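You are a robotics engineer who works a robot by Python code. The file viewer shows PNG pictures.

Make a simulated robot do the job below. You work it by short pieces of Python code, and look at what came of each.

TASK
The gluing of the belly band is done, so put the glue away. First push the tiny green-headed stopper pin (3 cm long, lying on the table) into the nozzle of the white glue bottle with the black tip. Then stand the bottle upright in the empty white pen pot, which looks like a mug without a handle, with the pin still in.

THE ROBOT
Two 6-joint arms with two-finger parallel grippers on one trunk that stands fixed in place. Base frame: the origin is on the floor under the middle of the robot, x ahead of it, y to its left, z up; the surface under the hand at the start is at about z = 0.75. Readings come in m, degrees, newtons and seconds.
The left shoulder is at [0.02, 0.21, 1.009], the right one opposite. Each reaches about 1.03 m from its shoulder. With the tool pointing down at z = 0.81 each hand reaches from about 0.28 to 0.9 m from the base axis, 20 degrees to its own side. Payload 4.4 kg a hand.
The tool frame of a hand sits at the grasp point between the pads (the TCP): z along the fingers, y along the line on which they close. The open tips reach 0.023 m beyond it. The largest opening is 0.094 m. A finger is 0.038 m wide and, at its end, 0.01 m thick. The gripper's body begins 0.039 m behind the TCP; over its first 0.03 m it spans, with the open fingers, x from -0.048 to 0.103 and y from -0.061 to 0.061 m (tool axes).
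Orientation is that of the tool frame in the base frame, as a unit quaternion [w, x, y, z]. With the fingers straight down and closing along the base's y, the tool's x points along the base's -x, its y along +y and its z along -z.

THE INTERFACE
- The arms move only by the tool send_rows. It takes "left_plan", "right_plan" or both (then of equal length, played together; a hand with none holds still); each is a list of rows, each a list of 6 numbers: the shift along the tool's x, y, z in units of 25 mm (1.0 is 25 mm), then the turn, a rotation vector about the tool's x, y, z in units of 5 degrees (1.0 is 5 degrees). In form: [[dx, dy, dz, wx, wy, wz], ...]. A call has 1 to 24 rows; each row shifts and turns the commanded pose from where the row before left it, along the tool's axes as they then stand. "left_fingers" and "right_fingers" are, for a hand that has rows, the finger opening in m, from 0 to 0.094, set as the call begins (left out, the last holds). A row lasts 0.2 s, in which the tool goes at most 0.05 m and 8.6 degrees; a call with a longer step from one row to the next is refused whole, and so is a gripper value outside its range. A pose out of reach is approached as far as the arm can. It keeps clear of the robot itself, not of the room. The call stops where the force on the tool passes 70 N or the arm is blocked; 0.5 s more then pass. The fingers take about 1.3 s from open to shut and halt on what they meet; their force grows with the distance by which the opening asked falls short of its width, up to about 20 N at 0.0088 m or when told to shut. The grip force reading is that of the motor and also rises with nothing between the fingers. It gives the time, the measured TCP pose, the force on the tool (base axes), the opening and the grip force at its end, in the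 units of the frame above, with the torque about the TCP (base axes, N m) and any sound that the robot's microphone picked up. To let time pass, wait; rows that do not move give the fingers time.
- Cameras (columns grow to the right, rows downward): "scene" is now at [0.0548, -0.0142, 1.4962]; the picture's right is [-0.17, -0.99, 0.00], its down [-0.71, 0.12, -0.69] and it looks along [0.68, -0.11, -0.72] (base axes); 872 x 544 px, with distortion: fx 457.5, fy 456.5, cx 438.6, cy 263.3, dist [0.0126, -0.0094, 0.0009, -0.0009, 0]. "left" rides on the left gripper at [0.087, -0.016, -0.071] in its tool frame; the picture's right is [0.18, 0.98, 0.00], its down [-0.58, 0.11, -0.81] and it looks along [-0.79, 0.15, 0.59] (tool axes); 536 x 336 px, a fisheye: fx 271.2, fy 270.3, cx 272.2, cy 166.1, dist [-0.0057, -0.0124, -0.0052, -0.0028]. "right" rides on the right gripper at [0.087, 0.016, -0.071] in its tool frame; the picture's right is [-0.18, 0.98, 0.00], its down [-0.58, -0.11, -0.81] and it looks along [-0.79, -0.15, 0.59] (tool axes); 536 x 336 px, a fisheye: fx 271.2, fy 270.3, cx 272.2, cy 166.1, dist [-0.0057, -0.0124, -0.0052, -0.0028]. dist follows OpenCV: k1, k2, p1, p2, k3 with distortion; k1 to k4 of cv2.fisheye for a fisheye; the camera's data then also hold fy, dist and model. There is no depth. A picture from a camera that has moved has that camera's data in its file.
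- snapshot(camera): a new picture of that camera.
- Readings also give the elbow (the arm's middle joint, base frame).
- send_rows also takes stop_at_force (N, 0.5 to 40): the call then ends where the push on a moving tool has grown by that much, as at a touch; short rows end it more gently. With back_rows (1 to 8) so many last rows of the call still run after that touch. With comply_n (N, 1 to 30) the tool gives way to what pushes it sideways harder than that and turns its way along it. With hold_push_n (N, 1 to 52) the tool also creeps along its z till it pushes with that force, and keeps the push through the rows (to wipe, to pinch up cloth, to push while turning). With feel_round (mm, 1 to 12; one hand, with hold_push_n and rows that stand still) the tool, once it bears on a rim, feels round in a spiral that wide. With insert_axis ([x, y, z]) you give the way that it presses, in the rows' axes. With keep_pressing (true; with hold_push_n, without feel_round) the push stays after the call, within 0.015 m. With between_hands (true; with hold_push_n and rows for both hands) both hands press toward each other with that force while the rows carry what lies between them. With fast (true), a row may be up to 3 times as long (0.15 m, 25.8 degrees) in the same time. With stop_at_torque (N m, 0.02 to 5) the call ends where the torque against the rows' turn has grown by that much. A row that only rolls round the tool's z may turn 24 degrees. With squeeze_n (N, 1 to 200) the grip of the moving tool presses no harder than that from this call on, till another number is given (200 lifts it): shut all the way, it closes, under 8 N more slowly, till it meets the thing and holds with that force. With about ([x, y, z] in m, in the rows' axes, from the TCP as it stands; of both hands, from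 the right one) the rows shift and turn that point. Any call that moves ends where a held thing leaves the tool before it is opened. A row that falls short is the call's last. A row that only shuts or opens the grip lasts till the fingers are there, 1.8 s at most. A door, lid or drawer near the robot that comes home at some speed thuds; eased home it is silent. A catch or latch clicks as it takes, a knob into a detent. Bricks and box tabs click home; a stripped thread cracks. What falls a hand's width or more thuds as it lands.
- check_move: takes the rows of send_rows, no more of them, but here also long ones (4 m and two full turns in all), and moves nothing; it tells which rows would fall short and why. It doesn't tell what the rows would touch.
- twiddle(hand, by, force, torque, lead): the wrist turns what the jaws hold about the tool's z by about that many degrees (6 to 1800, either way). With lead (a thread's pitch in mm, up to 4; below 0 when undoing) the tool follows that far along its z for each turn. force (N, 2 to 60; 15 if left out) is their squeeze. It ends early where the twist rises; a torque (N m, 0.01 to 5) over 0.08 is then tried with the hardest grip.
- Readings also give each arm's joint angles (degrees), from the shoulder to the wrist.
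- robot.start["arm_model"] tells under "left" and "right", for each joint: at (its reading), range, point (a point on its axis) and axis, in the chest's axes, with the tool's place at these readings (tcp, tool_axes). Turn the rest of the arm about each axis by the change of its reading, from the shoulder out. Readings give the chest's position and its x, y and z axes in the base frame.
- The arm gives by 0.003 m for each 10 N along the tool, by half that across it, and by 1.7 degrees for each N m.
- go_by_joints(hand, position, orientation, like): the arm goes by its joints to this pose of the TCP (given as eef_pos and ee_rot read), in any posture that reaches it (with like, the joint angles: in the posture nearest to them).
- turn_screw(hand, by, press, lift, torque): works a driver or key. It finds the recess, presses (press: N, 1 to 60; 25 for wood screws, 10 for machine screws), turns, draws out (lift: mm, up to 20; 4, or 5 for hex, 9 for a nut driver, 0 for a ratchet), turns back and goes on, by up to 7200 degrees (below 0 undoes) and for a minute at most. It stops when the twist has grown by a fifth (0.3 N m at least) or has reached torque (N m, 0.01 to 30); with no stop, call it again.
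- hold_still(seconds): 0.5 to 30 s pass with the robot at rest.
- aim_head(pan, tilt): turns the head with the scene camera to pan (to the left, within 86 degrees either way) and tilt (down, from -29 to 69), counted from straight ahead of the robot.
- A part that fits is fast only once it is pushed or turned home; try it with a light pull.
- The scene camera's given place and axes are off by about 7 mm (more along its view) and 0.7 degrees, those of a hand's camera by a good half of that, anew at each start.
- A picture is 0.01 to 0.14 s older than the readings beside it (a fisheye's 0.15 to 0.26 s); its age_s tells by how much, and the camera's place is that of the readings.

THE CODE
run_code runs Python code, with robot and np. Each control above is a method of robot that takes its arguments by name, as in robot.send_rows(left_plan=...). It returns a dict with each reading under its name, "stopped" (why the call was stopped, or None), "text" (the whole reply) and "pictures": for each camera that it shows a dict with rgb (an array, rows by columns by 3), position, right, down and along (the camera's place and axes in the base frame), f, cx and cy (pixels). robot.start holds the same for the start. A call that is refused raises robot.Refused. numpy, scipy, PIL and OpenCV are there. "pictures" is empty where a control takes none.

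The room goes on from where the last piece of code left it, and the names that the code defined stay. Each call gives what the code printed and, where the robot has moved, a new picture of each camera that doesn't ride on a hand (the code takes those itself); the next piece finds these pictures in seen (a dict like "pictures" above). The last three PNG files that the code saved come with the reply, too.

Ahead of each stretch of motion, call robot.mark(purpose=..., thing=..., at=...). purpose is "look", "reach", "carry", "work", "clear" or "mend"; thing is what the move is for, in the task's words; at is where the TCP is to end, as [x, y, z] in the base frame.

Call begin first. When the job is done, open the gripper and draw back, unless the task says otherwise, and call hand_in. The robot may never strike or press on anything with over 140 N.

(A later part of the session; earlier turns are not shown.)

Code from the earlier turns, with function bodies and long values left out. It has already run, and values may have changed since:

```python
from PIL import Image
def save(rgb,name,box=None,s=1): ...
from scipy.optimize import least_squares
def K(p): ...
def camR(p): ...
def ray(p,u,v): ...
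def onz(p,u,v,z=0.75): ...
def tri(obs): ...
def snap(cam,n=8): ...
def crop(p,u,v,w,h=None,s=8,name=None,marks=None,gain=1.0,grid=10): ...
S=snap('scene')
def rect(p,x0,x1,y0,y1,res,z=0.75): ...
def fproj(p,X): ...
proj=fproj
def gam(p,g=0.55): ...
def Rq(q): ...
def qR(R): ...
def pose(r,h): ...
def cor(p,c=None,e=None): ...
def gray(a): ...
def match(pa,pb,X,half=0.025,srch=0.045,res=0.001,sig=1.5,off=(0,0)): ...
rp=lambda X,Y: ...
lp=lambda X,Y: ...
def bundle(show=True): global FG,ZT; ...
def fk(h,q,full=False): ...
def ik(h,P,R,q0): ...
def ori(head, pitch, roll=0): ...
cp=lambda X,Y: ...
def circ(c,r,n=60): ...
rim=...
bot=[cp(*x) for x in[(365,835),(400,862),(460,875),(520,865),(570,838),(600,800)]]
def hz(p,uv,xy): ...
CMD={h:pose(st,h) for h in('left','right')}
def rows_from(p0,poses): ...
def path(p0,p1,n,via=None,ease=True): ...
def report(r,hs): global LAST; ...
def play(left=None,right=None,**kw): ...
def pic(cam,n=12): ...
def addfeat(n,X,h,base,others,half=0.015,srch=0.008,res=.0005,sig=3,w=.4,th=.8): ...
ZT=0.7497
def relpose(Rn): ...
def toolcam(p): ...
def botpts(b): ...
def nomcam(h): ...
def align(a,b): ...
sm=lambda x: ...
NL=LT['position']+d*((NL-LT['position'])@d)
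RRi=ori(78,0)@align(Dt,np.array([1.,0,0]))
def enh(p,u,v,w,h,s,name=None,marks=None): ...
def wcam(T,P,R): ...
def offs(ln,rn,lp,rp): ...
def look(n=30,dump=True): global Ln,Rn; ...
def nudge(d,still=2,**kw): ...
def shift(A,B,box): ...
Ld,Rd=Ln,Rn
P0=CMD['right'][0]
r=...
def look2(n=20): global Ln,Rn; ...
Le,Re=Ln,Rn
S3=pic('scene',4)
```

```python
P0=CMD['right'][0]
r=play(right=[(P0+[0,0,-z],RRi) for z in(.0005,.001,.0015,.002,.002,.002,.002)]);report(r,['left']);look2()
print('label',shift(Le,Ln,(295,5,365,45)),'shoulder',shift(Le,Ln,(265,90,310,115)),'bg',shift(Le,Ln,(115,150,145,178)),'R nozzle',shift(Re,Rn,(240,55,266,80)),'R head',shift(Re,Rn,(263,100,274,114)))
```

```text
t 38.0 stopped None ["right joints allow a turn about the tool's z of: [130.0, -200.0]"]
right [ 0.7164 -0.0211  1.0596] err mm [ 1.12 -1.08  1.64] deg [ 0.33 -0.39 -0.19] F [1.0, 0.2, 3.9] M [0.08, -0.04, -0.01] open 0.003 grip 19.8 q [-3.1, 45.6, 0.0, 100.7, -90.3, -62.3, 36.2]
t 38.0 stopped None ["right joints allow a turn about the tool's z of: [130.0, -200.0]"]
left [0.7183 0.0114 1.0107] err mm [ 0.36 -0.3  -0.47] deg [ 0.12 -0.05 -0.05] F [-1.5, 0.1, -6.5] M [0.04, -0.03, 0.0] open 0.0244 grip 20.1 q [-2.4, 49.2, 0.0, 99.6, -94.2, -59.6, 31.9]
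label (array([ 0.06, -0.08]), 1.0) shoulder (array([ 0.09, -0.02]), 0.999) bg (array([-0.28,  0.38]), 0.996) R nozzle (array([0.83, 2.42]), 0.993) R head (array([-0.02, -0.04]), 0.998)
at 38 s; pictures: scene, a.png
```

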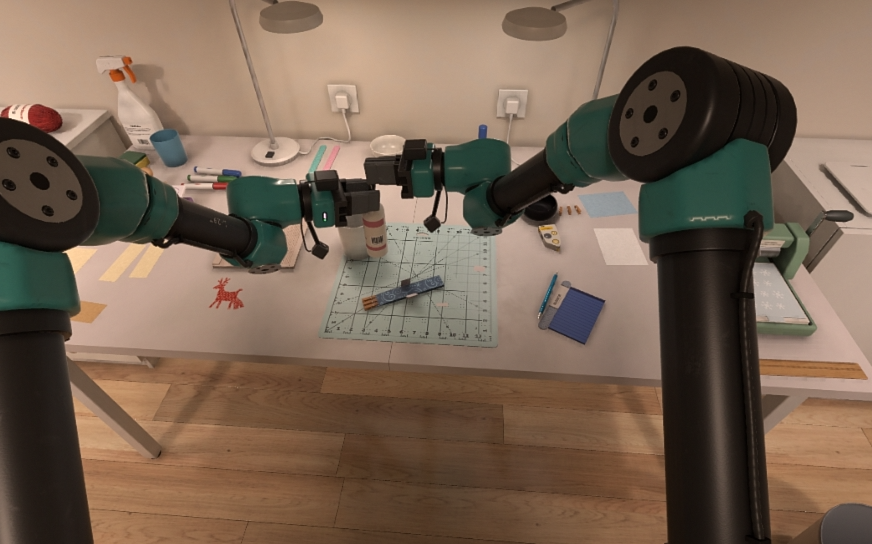

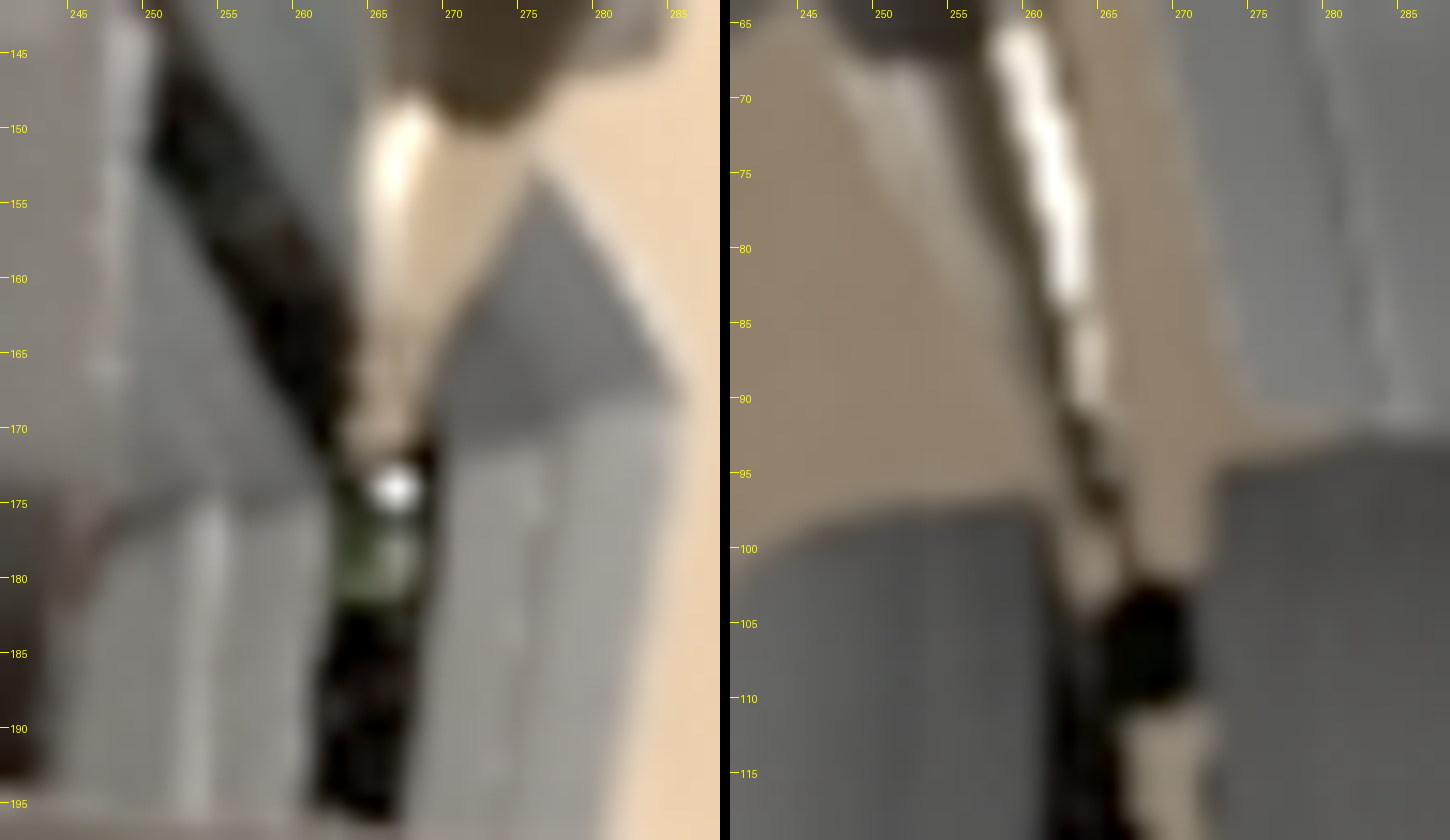

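```python
Lf,Rf=Ln,Rn
P0=CMD['right'][0]
r=play(right=[(P0+[-.0002*z/.003,0,-z],RRi) for z in(.0006,.0012,.0018,.0024,.003,.003,.003,.003)]);report(r,['left']);look2()
print('label',shift(Le,Ln,(295,5,365,45)),'shoulder',shift(Le,Ln,(265,90,310,115)),'bg',shift(Le,Ln,(115,150,145,178)),'R nozzle',shift(Re,Rn,(240,55,266,80)),'R head',shift(Re,Rn,(263,105,274,116)))
```

```text
t 39.7 stopped None ["right joints allow a turn about the tool's z of: [130.0, -200.0]", 'heard: snap']
right [ 0.7155 -0.0211  1.0549] err mm [ 0.42 -1.08 -0.06] deg [ 0.22 -0.38 -0.07] F [3.5, -0.6, 3.3] M [0.08, -0.11, -0.04] open 0.003 grip 20.3 q [-3.1, 45.8, 0.0, 100.9, -90.1, -62.2, 35.7]
t 39.7 stopped None ["right joints allow a turn about the tool's z of: [130.0, -200.0]", 'heard: snap']
left [0.7179 0.0115 1.011 ] err mm [-0.04 -0.2  -0.17] deg [ 0.01 -0.05 -0.17] F [-2.8, 0.3, -4.4] M [0.03, -0.08, -0.04] open 0.0247 grip 20.0 q [-2.4, 49.2, 0.0, 99.6, -94.2, -59.6, 31.8]
label (array([ 0.27, -0.75]), 0.999) shoulder (array([-0.07, -0.22]), 0.993) bg (array([0.24, 0.27]), 0.998) R nozzle (array([3.64, 8.43]), 0.975) R head (array([0.01, 0.  ]), 0.996)
at 40 s; pictures: scene, a.png
```

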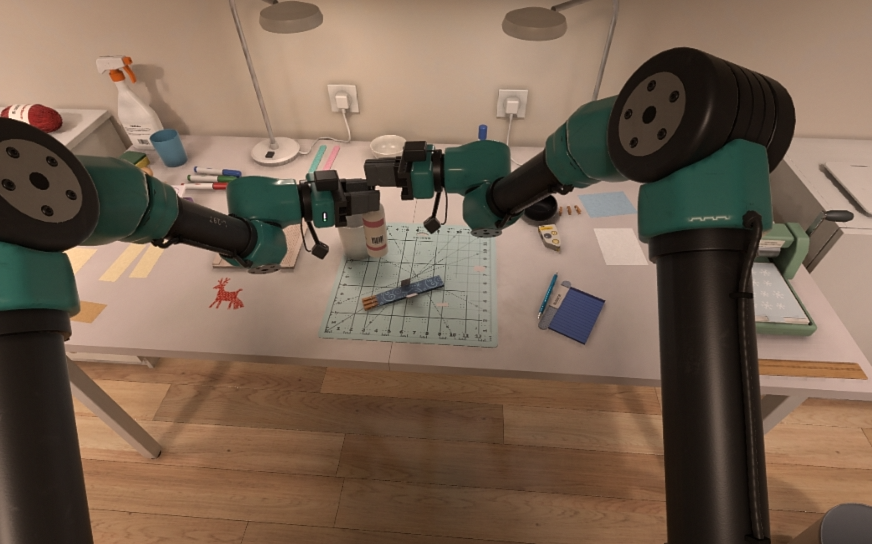

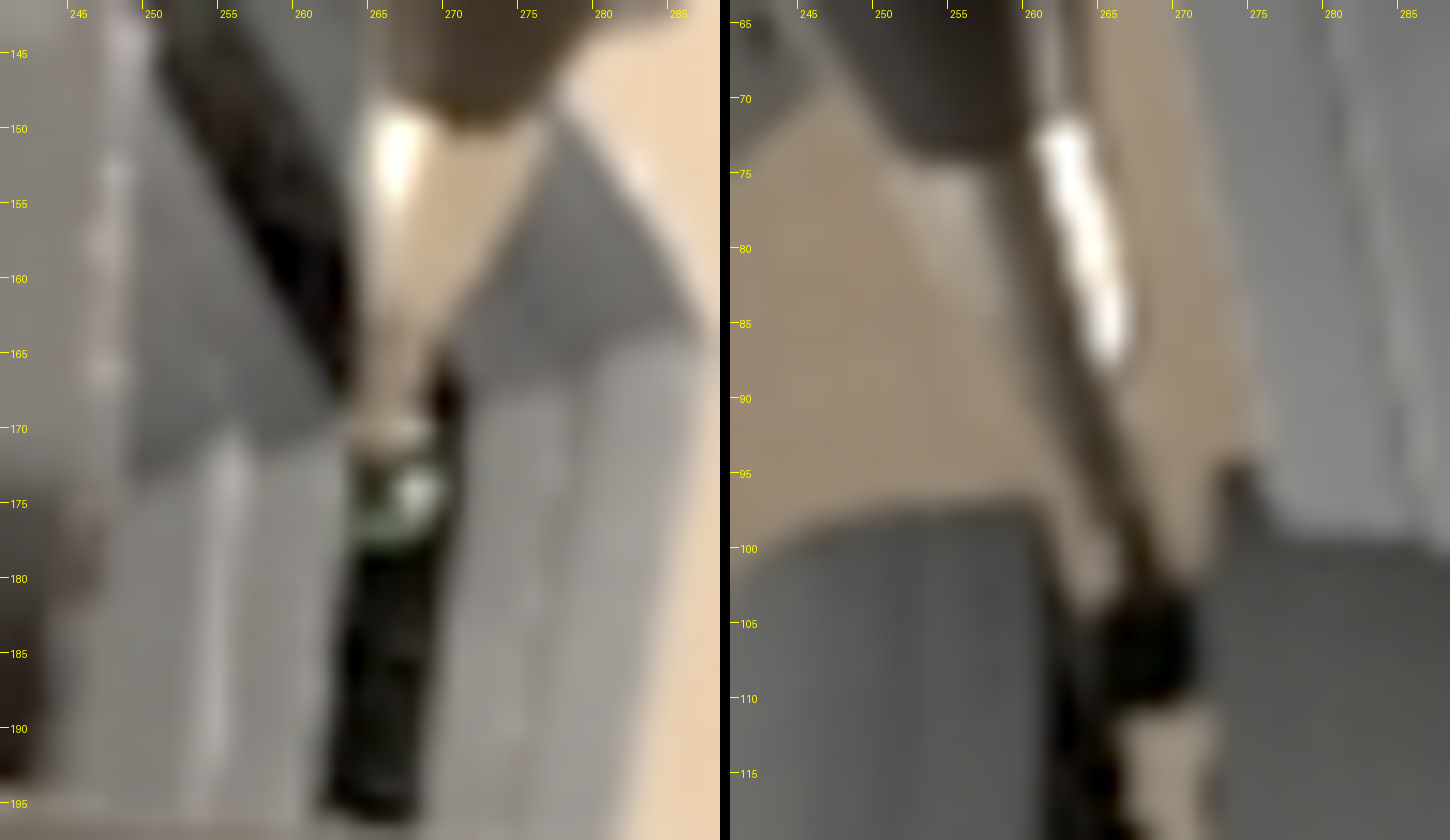

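```python
Lg,Rg_=Ln,Rn
P0=CMD['right'][0]
robot.mark(purpose='work',thing='green-headed stopper pin',at=(P0+[.0007,0,.0017]).tolist())
r=play(right=[(P0+[.0007*z/.0017,0,z],RRi) for z in(.0007,.0013,.0017,.0017,.0017,.0017)]);report(r,['left']);look2()
print('label',shift(Lg,Ln,(295,5,365,45)),'bg',shift(Lg,Ln,(115,150,145,178)),'R nozzle',shift(Rg_,Rn,(243,63,269,88)),'R head',shift(Rg_,Rn,(263,105,274,116)))
```

```text
t 41.0 stopped None ["right joints allow a turn about the tool's z of: [130.0, -200.0]"]
right [ 0.7166 -0.0199  1.0565] err mm [ 0.82  0.12 -0.16] deg [ 0.11 -0.37 -0.06] F [3.4, -0.5, 0.9] M [0.05, -0.09, -0.04] open 0.003 grip 19.8 q [-3.1, 45.7, 0.0, 100.9, -90.2, -62.1, 35.9]
t 41.0 stopped None ["right joints allow a turn about the tool's z of: [130.0, -200.0]"]
left [0.718  0.0115 1.0116] err mm [ 0.06 -0.2   0.43] deg [ 0.01 -0.05 -0.17] F [-3.2, 0.2, -2.5] M [0.02, -0.1, -0.03] open 0.0247 grip 19.9 q [-2.4, 49.1, 0.0, 99.6, -94.2, -59.7, 31.8]
label (array([-0.01, -0.03]), 1.0) bg (array([ 0.07, -0.56]), 0.998) R nozzle (array([0.01, 0.04]), 0.998) R head (array([-0.02, -0.03]), 1.0)
at 41 s; pictures: scene, a.png
```

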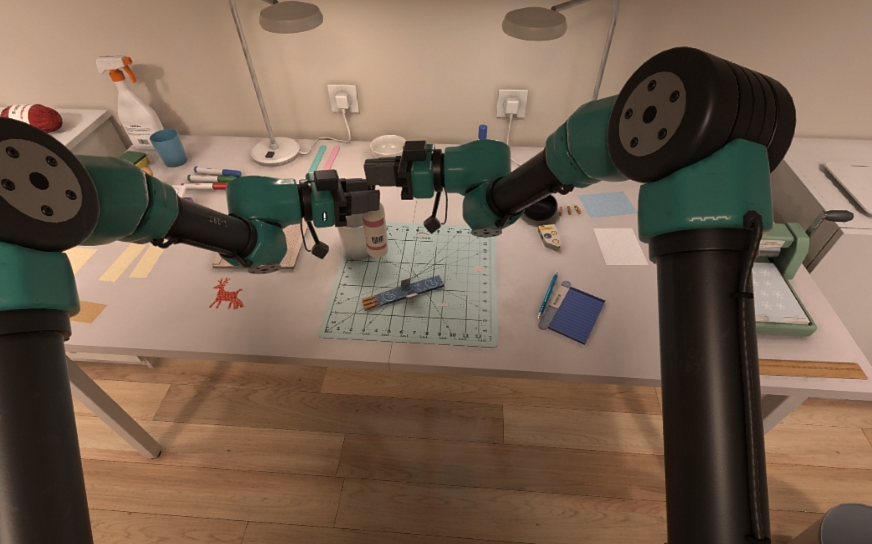

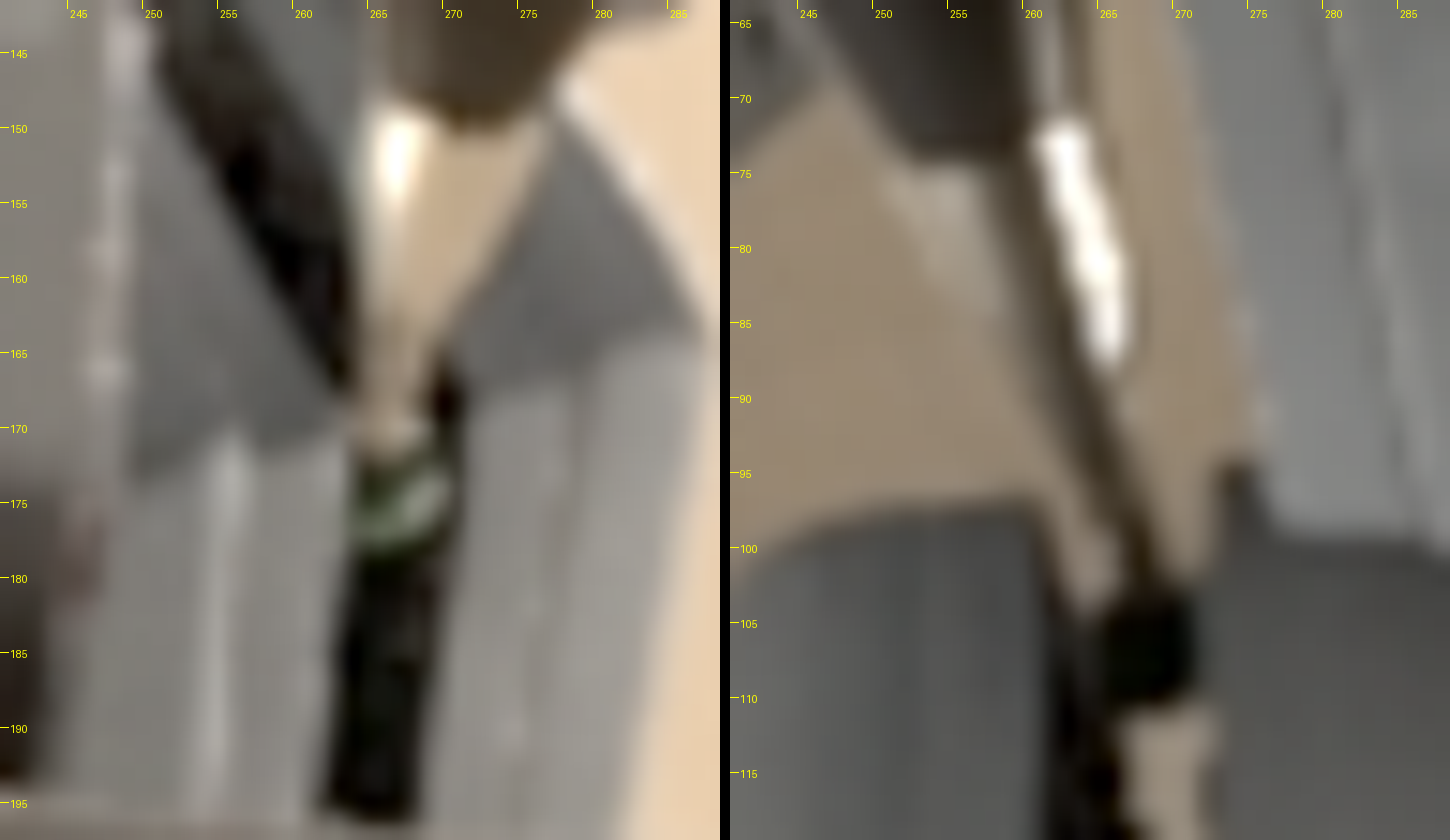

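```python
P0=CMD['right'][0]
r=play(right=[(P0+[.0009*z/.0016,0,z],RRi) for z in(.0008,.0016,.0016,.0016,.0016)]);report(r,['left']);look2()
print('label',shift(Lg,Ln,(295,5,365,45)),'bg',shift(Lg,Ln,(115,150,145,178)),'R nozzle',shift(Rg_,Rn,(243,63,269,88)),'R head',shift(Rg_,Rn,(263,105,274,116)))
```

```text
t 42.1 stopped None ["right joints allow a turn about the tool's z of: [130.0, -200.0]"]
right [ 0.7163 -0.02    1.0573] err mm [-0.38  0.02 -0.96] deg [-0.04 -0.18 -0.  ] F [0.9, 0.1, -2.2] M [0.0, -0.04, -0.02] open 0.003 grip 20.2 q [-3.1, 45.7, 0.0, 100.7, -90.4, -62.1, 36.3]
t 42.1 stopped None ["right joints allow a turn about the tool's z of: [130.0, -200.0]"]
left [0.7176 0.0111 1.0107] err mm [-0.34 -0.6  -0.47] deg [-0.11 -0.07 -0.05] F [-1.0, -0.4, 1.6] M [-0.01, -0.02, -0.01] open 0.0247 grip 19.8 q [-2.4, 49.1, 0.0, 99.6, -94.1, -59.7, 31.9]
label (array([-0.01, -0.02]), 1.0) bg (array([-0.27, -0.75]), 0.997) R nozzle (array([-0.06, -0.27]), 0.997) R head (array([0.03, 0.03]), 0.999)
at 42 s; pictures: scene, a.png
```

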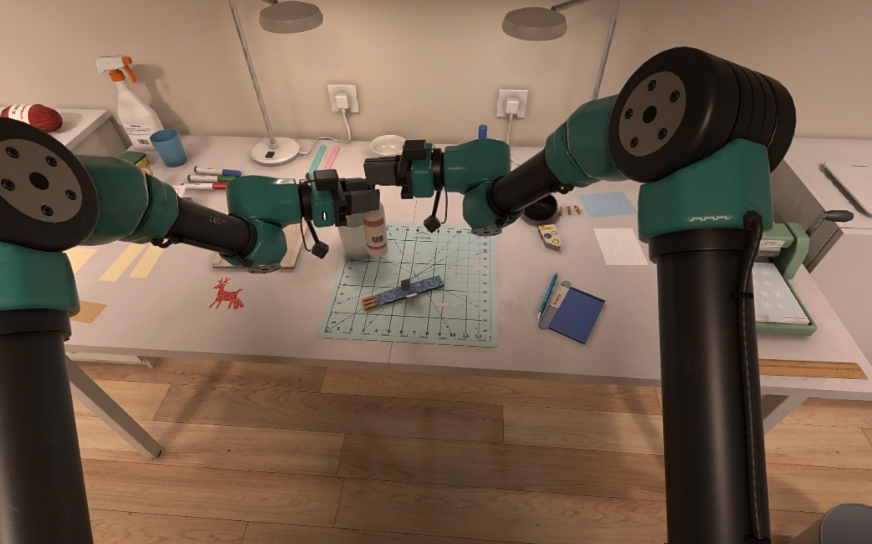

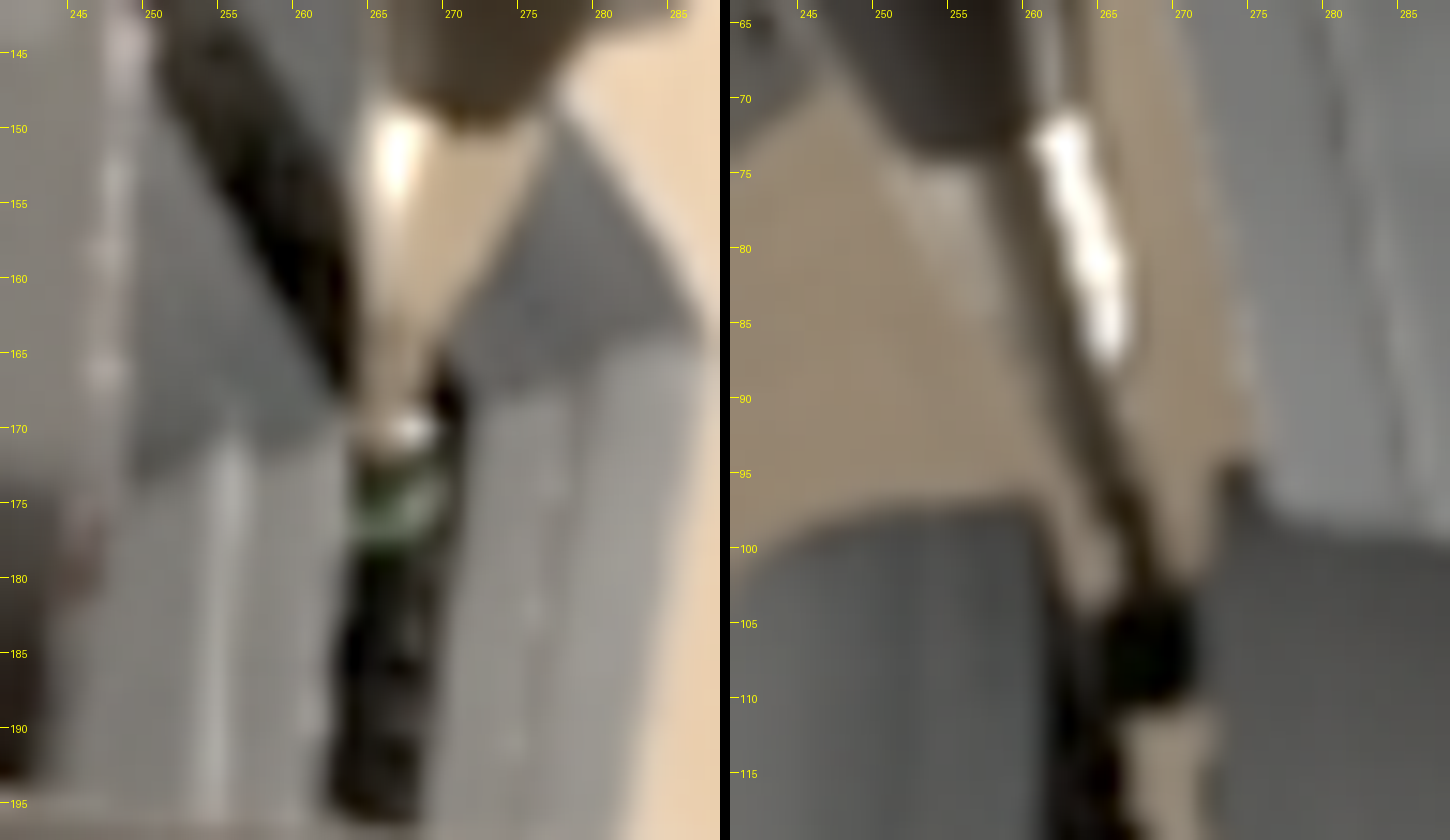

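```python
P0=CMD['right'][0];P1=P0-ori(78,0)@[0,0,.17]+[-.02,0,.03]
robot.mark(purpose='clear',thing='green-headed stopper pin',at=P1.tolist())
r=play(right=[(P0,RRi)]*2,right_fingers=0.022)
if r['right_opening']>.015:
    r=play(right=path(CMD['right'],(P1,RRi),7,via=[P0-ori(78,0)@[0,0,.05]+[0,0,.012]]))
Lh=pic('left',20);enh(Lh,272,160,60,64,14,'a.png')
S4=pic('scene',4);crop(gam(S4,.8),370,215,110,130,s=7,name='c.png')
```

```text
t 43.1 stopped None ["right joints allow a turn about the tool's z of: [130.0, -200.0]"]
right [ 0.7168 -0.0197  1.0591] err mm [0.12 0.32 0.84] deg [-0.04 -0.18 -0.  ] F [0.5, -0.5, -0.2] M [-0.01, 0.03, 0.03] open 0.0219 grip 0.0 q [-3.1, 45.7, 0.0, 100.7, -90.5, -62.1, 36.4]
t 45.0 stopped None ["right joints allow a turn about the tool's z of: [130.0, -210.0]"]
right [ 0.6617 -0.1869  1.0863] err mm [ 0.36 -0.6  -1.96] deg [-0.04 -0.18 -0.  ] F [-0.1, -0.5, 0.0] M [-0.02, 0.01, -0.05] open 0.0219 grip 0.1 q [11.9, 35.0, 0.0, 107.3, -104.0, -71.2, 39.6]
at 45 s; pictures: scene, a.png, c.png
```

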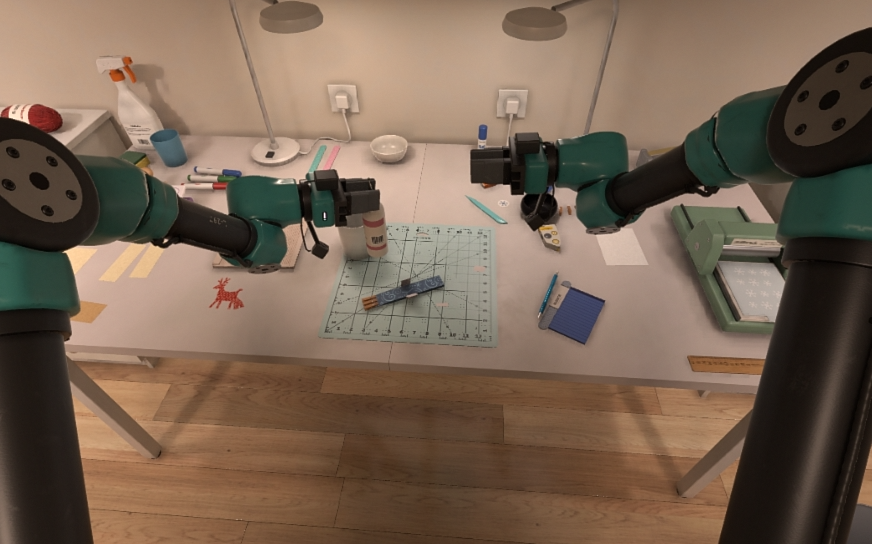

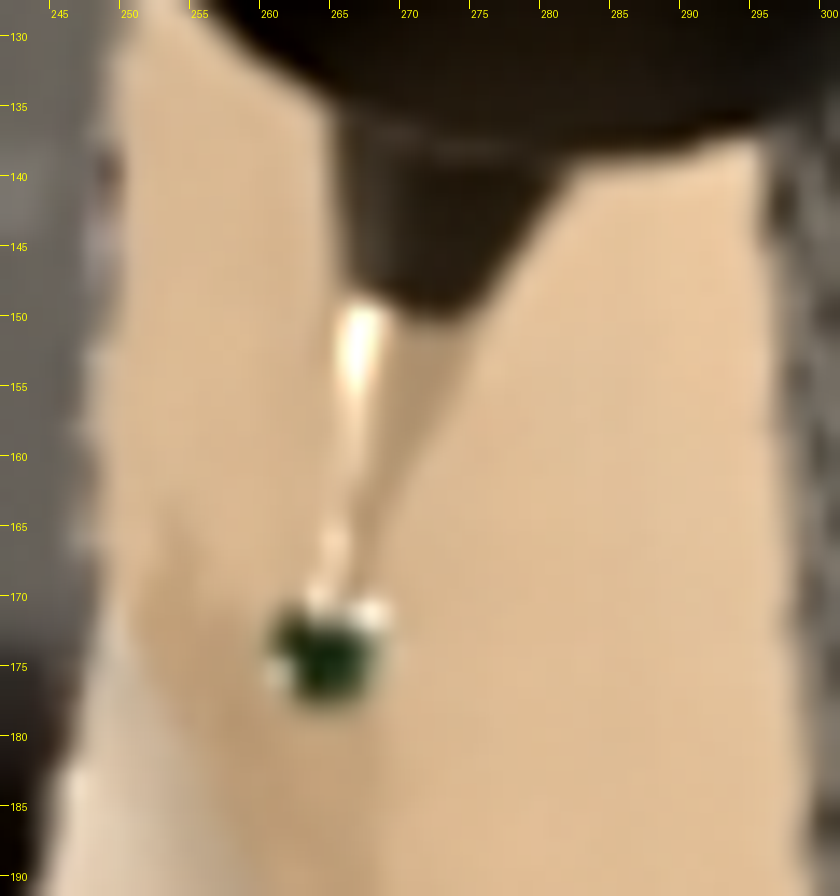

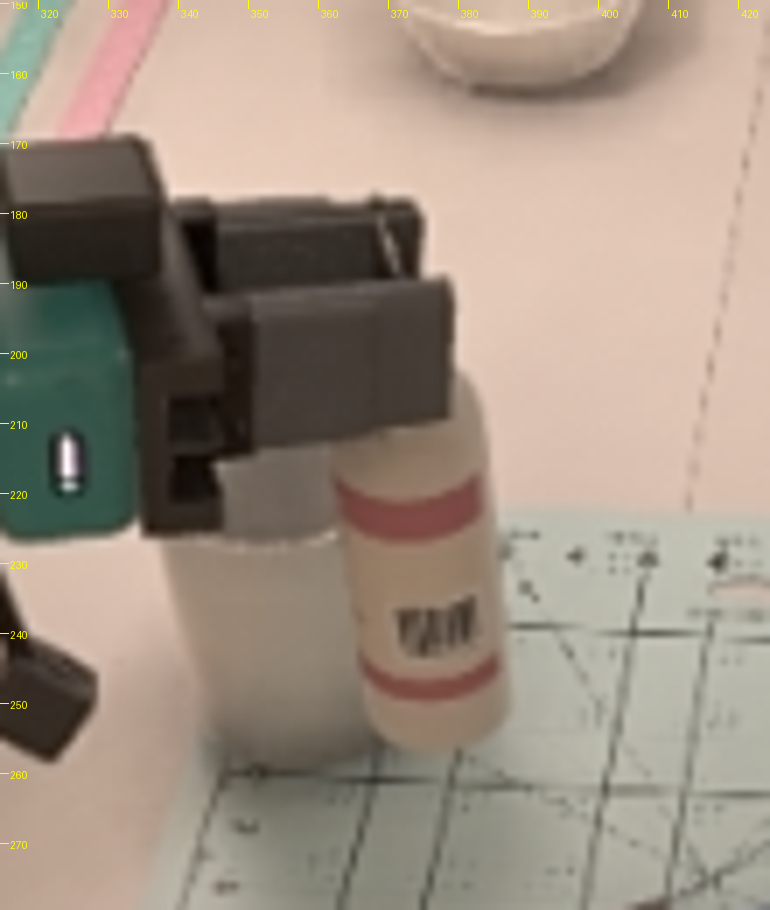

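```python
Sc=cor(S)
def f(x):
    return [np.linalg.norm(onz(Sc,*u,x[2])[:2]-x[:2])-x[3] for u in rim]+[np.linalg.norm(onz(Sc,*u,ZT+.004)[:2]-x[:2])-x[3] for u in bot]
POT=least_squares(f,[.87,.04,.85,.04]).x;print(POT)
RLp=ori(-55,8);PC=POT[:2]+[-.0005,-.0005]
Pab=np.r_[PC,POT[2]+.014+.1675]-RLp@NL;Pdn=np.r_[PC,ZT+.008+.1675]-RLp@NL
robot.mark(purpose='carry',thing='white glue bottle',at=Pdn.tolist())
r=play(left=path(CMD['left'],(Pab,RLp),10,via=[Pab+[0,0,.018]]))
S5=pic('scene',4);b=Pab+RLp@NL-[0,0,.1675]
crop(gam(S5,.8),345,205,130,130,s=7,name='c.png',marks=proj(cor(S5),np.vstack([circ(b,.022,20),circ(POT[:3],POT[3],30)])))
```

```text
[0.8612 0.0462 0.8476 0.0386]
t 47.2 stopped None ["left joints allow a turn about the tool's z of: [200.0, -140.0]"]
left [0.8545 0.0574 0.9983] err mm [-0.56  1.87 -1.24] deg [-0.06  0.17 -0.04] F [0.5, -0.1, -1.1] M [0.02, 0.0, 0.01] open 0.0247 grip 19.9 q [-2.5, 56.6, 0.0, 83.3, -74.4, -45.7, 30.6]
at 47 s; pictures: scene, c.png
```

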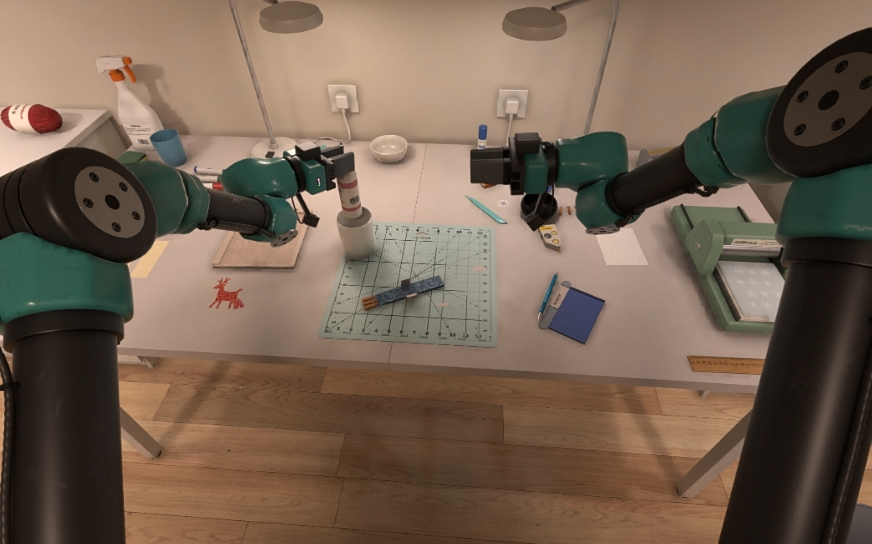

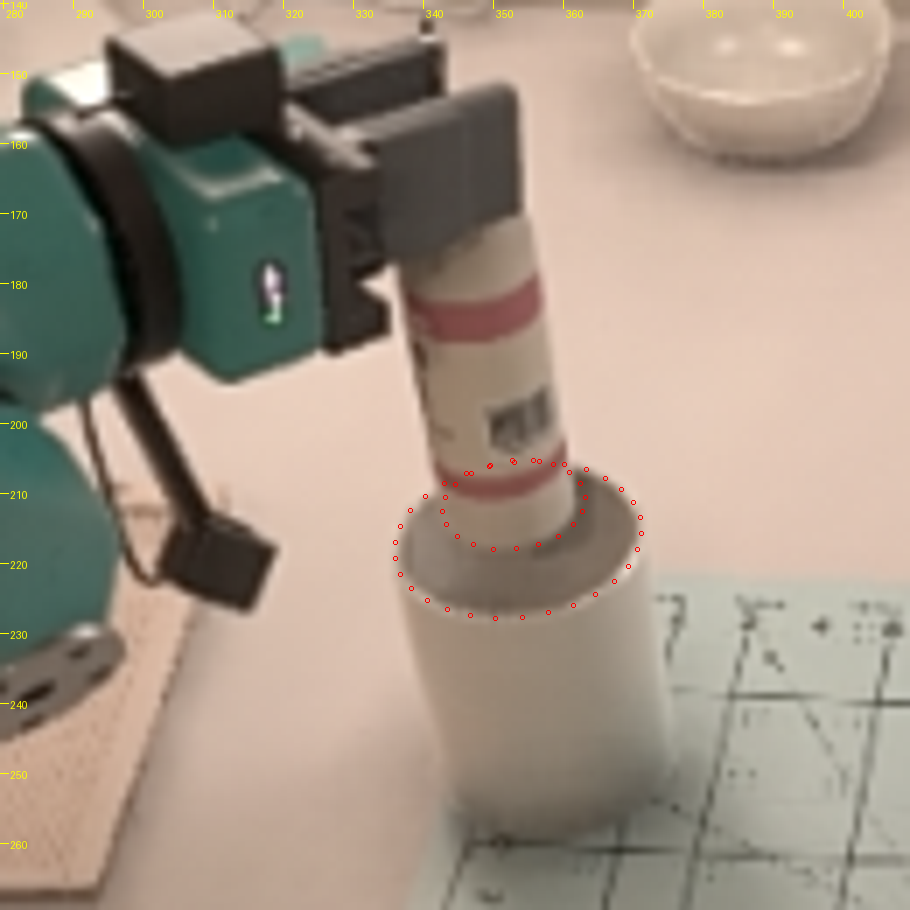

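```python
P1=Pdn+[0,-.0015,.016]
r=play(left=path(CMD['left'],(P1,RLp),9))
if not r['stopped']:
    r=play(left=[(P1-[0,0,z],RLp) for z in np.r_[.003,.006,.0085,.0105,np.arange(.012,.0245,.001)]],stop_at_force=3)
print('bottle bottom z',(pose(r,'left')[0]+RLp@NL)[2]-.1685)
S6=pic('scene',4);crop(gam(S6,.8),345,215,130,130,s=7,name='c.png',marks=proj(cor(S6),circ(POT[:3],POT[3],30)))
Li=pic('left');crop(gam(Li,.8),268,168,536,336,s=2,name='a.png',grid=20)
```

```text
t 49.5 stopped None ["left joints allow a turn about the tool's z of: [190.0, -150.0]"]
left [0.8555 0.0546 0.9116] err mm [ 0.44  0.57 -0.03] deg [-0.1   0.11 -0.23] F [-0.1, 0.7, -1.3] M [0.05, 0.01, 0.01] open 0.0247 grip 19.9 q [-0.7, 63.4, 0.0, 82.1, -71.1, -48.5, 23.7]
t 52.2 stopped stopped in row 11 (left hand): the force on the tool changed by as much as was asked; the commanded pose now lies on the row's line, as far along as the tool got ["left joints allow a turn about the tool's z of: [190.0, -150.0]", "stopped in row 11 (left hand): the force on the tool changed by as much as was asked; the commanded pose now lies on the row's line, as far along as the tool got"]
left [0.8554 0.0551 0.8957] err mm [0. 0. 0.] deg [0. 0. 0.] F [-1.1, 1.1, -0.7] M [-0.03, 0.0, -0.01] open 0.0247 grip 20.2 q [-0.3, 64.8, 0.0, 81.6, -70.8, -49.0, 22.7]
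bottle bottom z 0.7567670399219197
at 52 s; pictures: scene, c.png, a.png
```

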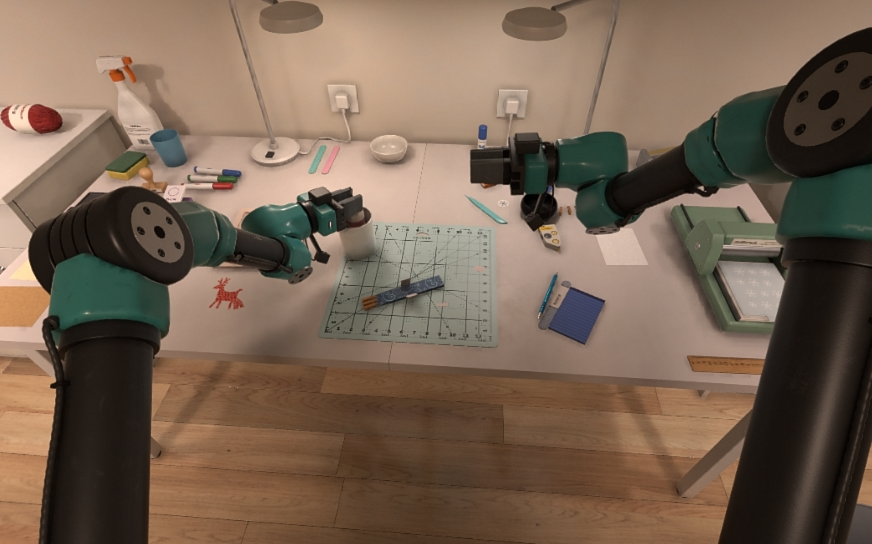

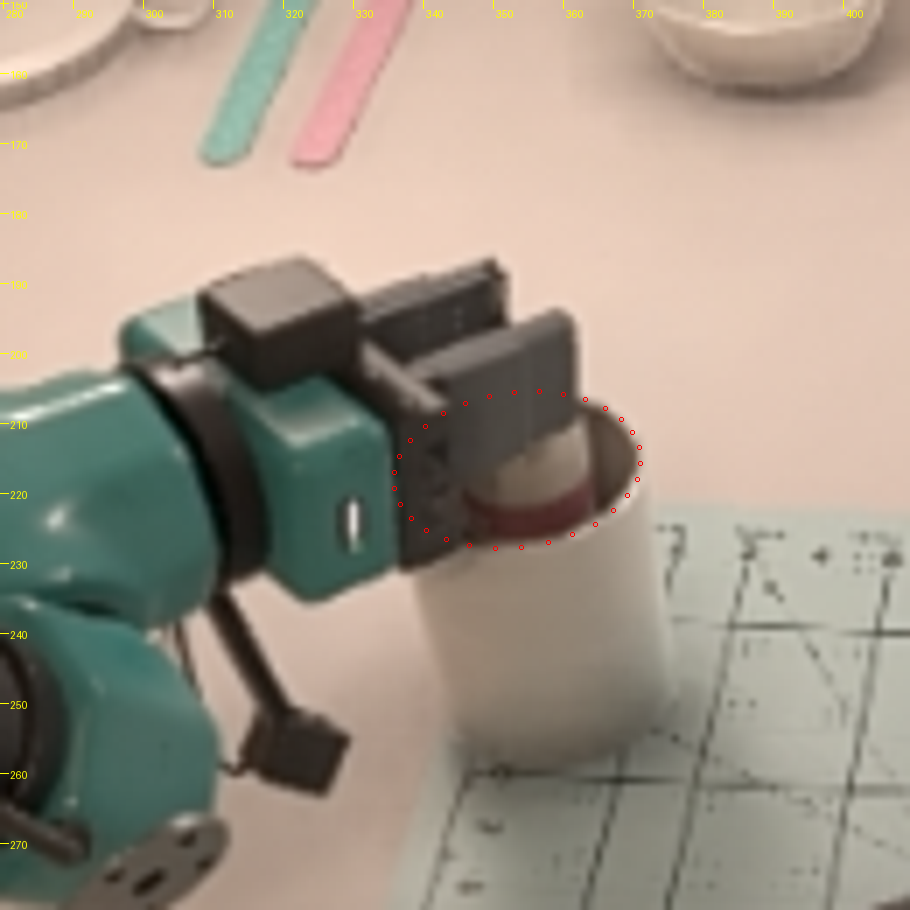

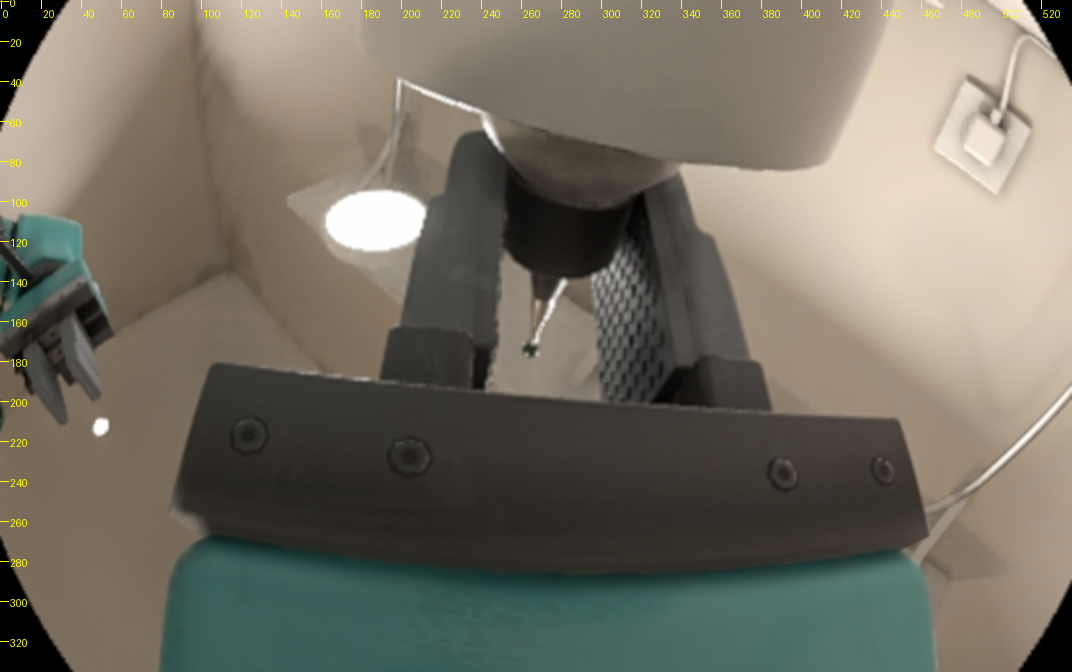

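```python
CMD['left']=(CMD['left'][0],RLp);P0=CMD['left'][0]-[0,0,.0008]
r=play(left=[(P0,RLp)])
P1=P0-RLp@[0,0,.14]+[-.04,0,.09]
robot.mark(purpose='clear',thing='white glue bottle',at=P1.tolist())
r=play(left=[(P0,RLp)]*2,left_fingers=0.06)
Lj=pic('left')
if r['left_opening']>.05:
    r=play(left=path(CMD['left'],(P1,RLp),9,via=[P0-RLp@[0,0,.09]]))
S7=pic('scene',6);crop(S7,355,215,90,110,s=8,name='c.png',marks=proj(cor(S7),np.r_[POT[:2],.756+.1695]))
enh(Lj,272,150,80,80,10,'a.png')
d=np.abs(S7['rgb']*S['rgb'][300:340,200:700].mean()/S7['rgb'][300:340,200:700].mean()-S['rgb']).mean(-1);save(np.clip(d*4,0,255),'b.png')
```

```text
t 52.8 stopped None ["left joints allow a turn about the tool's z of: [190.0, -150.0]"]
left [0.8547 0.0542 0.8952] err mm [-0.7 -0.9  0.3] deg [-0.21 -0.12 -0.05] F [1.1, -0.2, 2.6] M [-0.02, -0.16, 0.06] open 0.0247 grip 20.0 q [-0.3, 64.8, 0.0, 81.8, -70.5, -49.3, 22.2]
t 53.8 stopped None ["left joints allow a turn about the tool's z of: [190.0, -150.0]"]
left [0.8546 0.054  0.8948] err mm [-0.8 -1.1 -0.1] deg [-0.25 -0.18 -0.24] F [0.1, -0.3, 0.1] M [-0.01, -0.01, -0.03] open 0.0596 grip 0.1 q [-0.3, 64.9, 0.0, 81.7, -70.5, -49.3, 22.2]
t 56.0 stopped None ["left joints allow a turn about the tool's z of: [190.0, -150.0]"]
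left [0.737  0.1688 1.0047] err mm [1.12 0.13 0.32] deg [-0.11 -0.07 -0.31] F [-0.2, 0.3, 0.1] M [0.02, 0.0, -0.01] open 0.0596 grip 0.0 q [6.5, 41.9, 0.0, 108.1, -74.4, -53.7, 19.3]
at 56 s; pictures: scene, c.png, a.png, b.png
```

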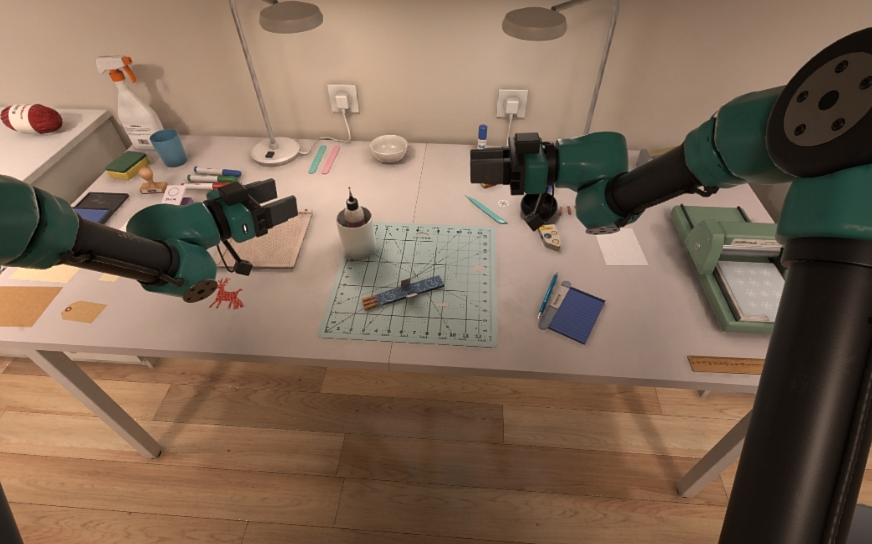

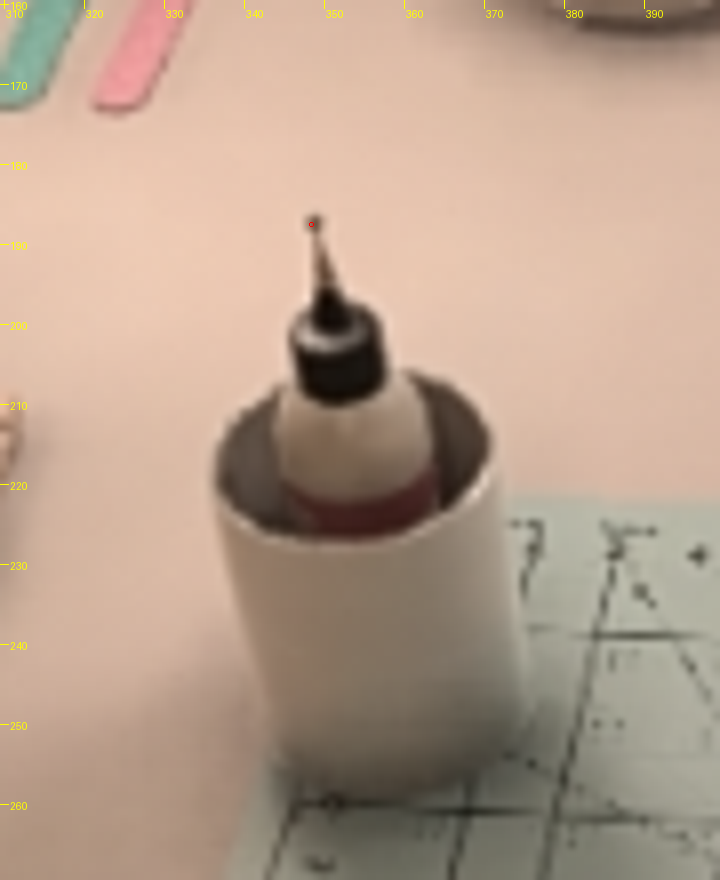

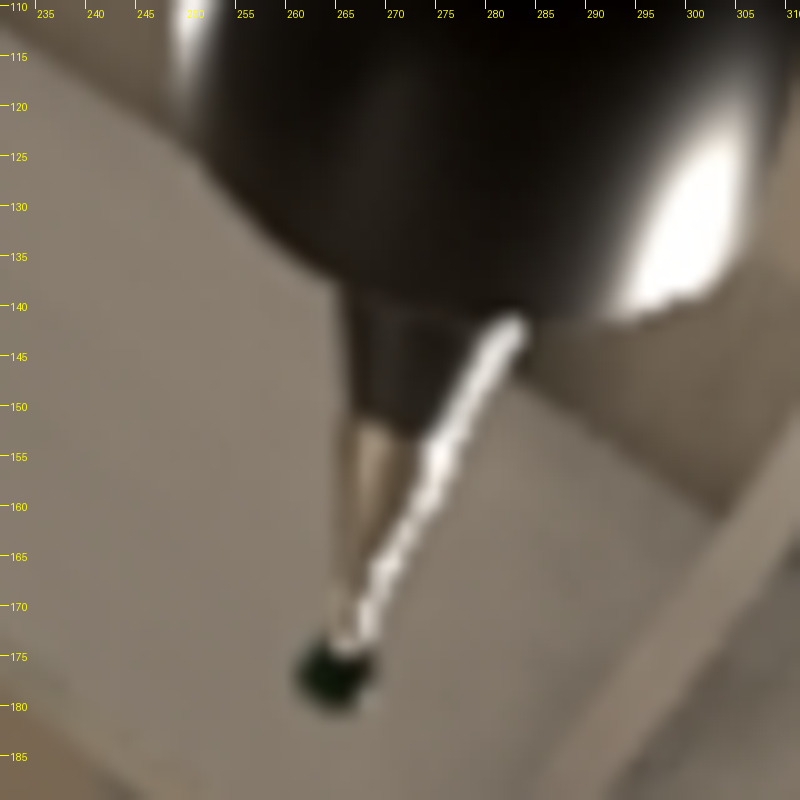

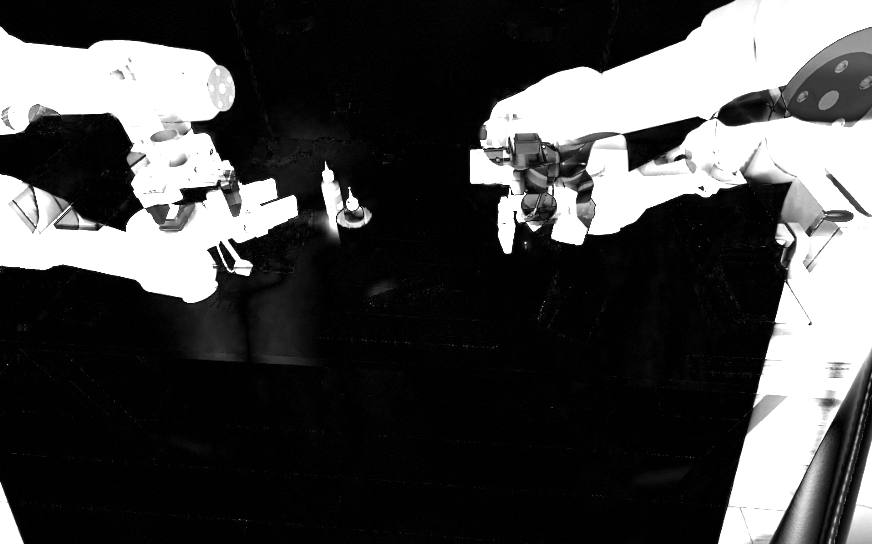

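Request:
hand_in()

```text
Handed in.
```

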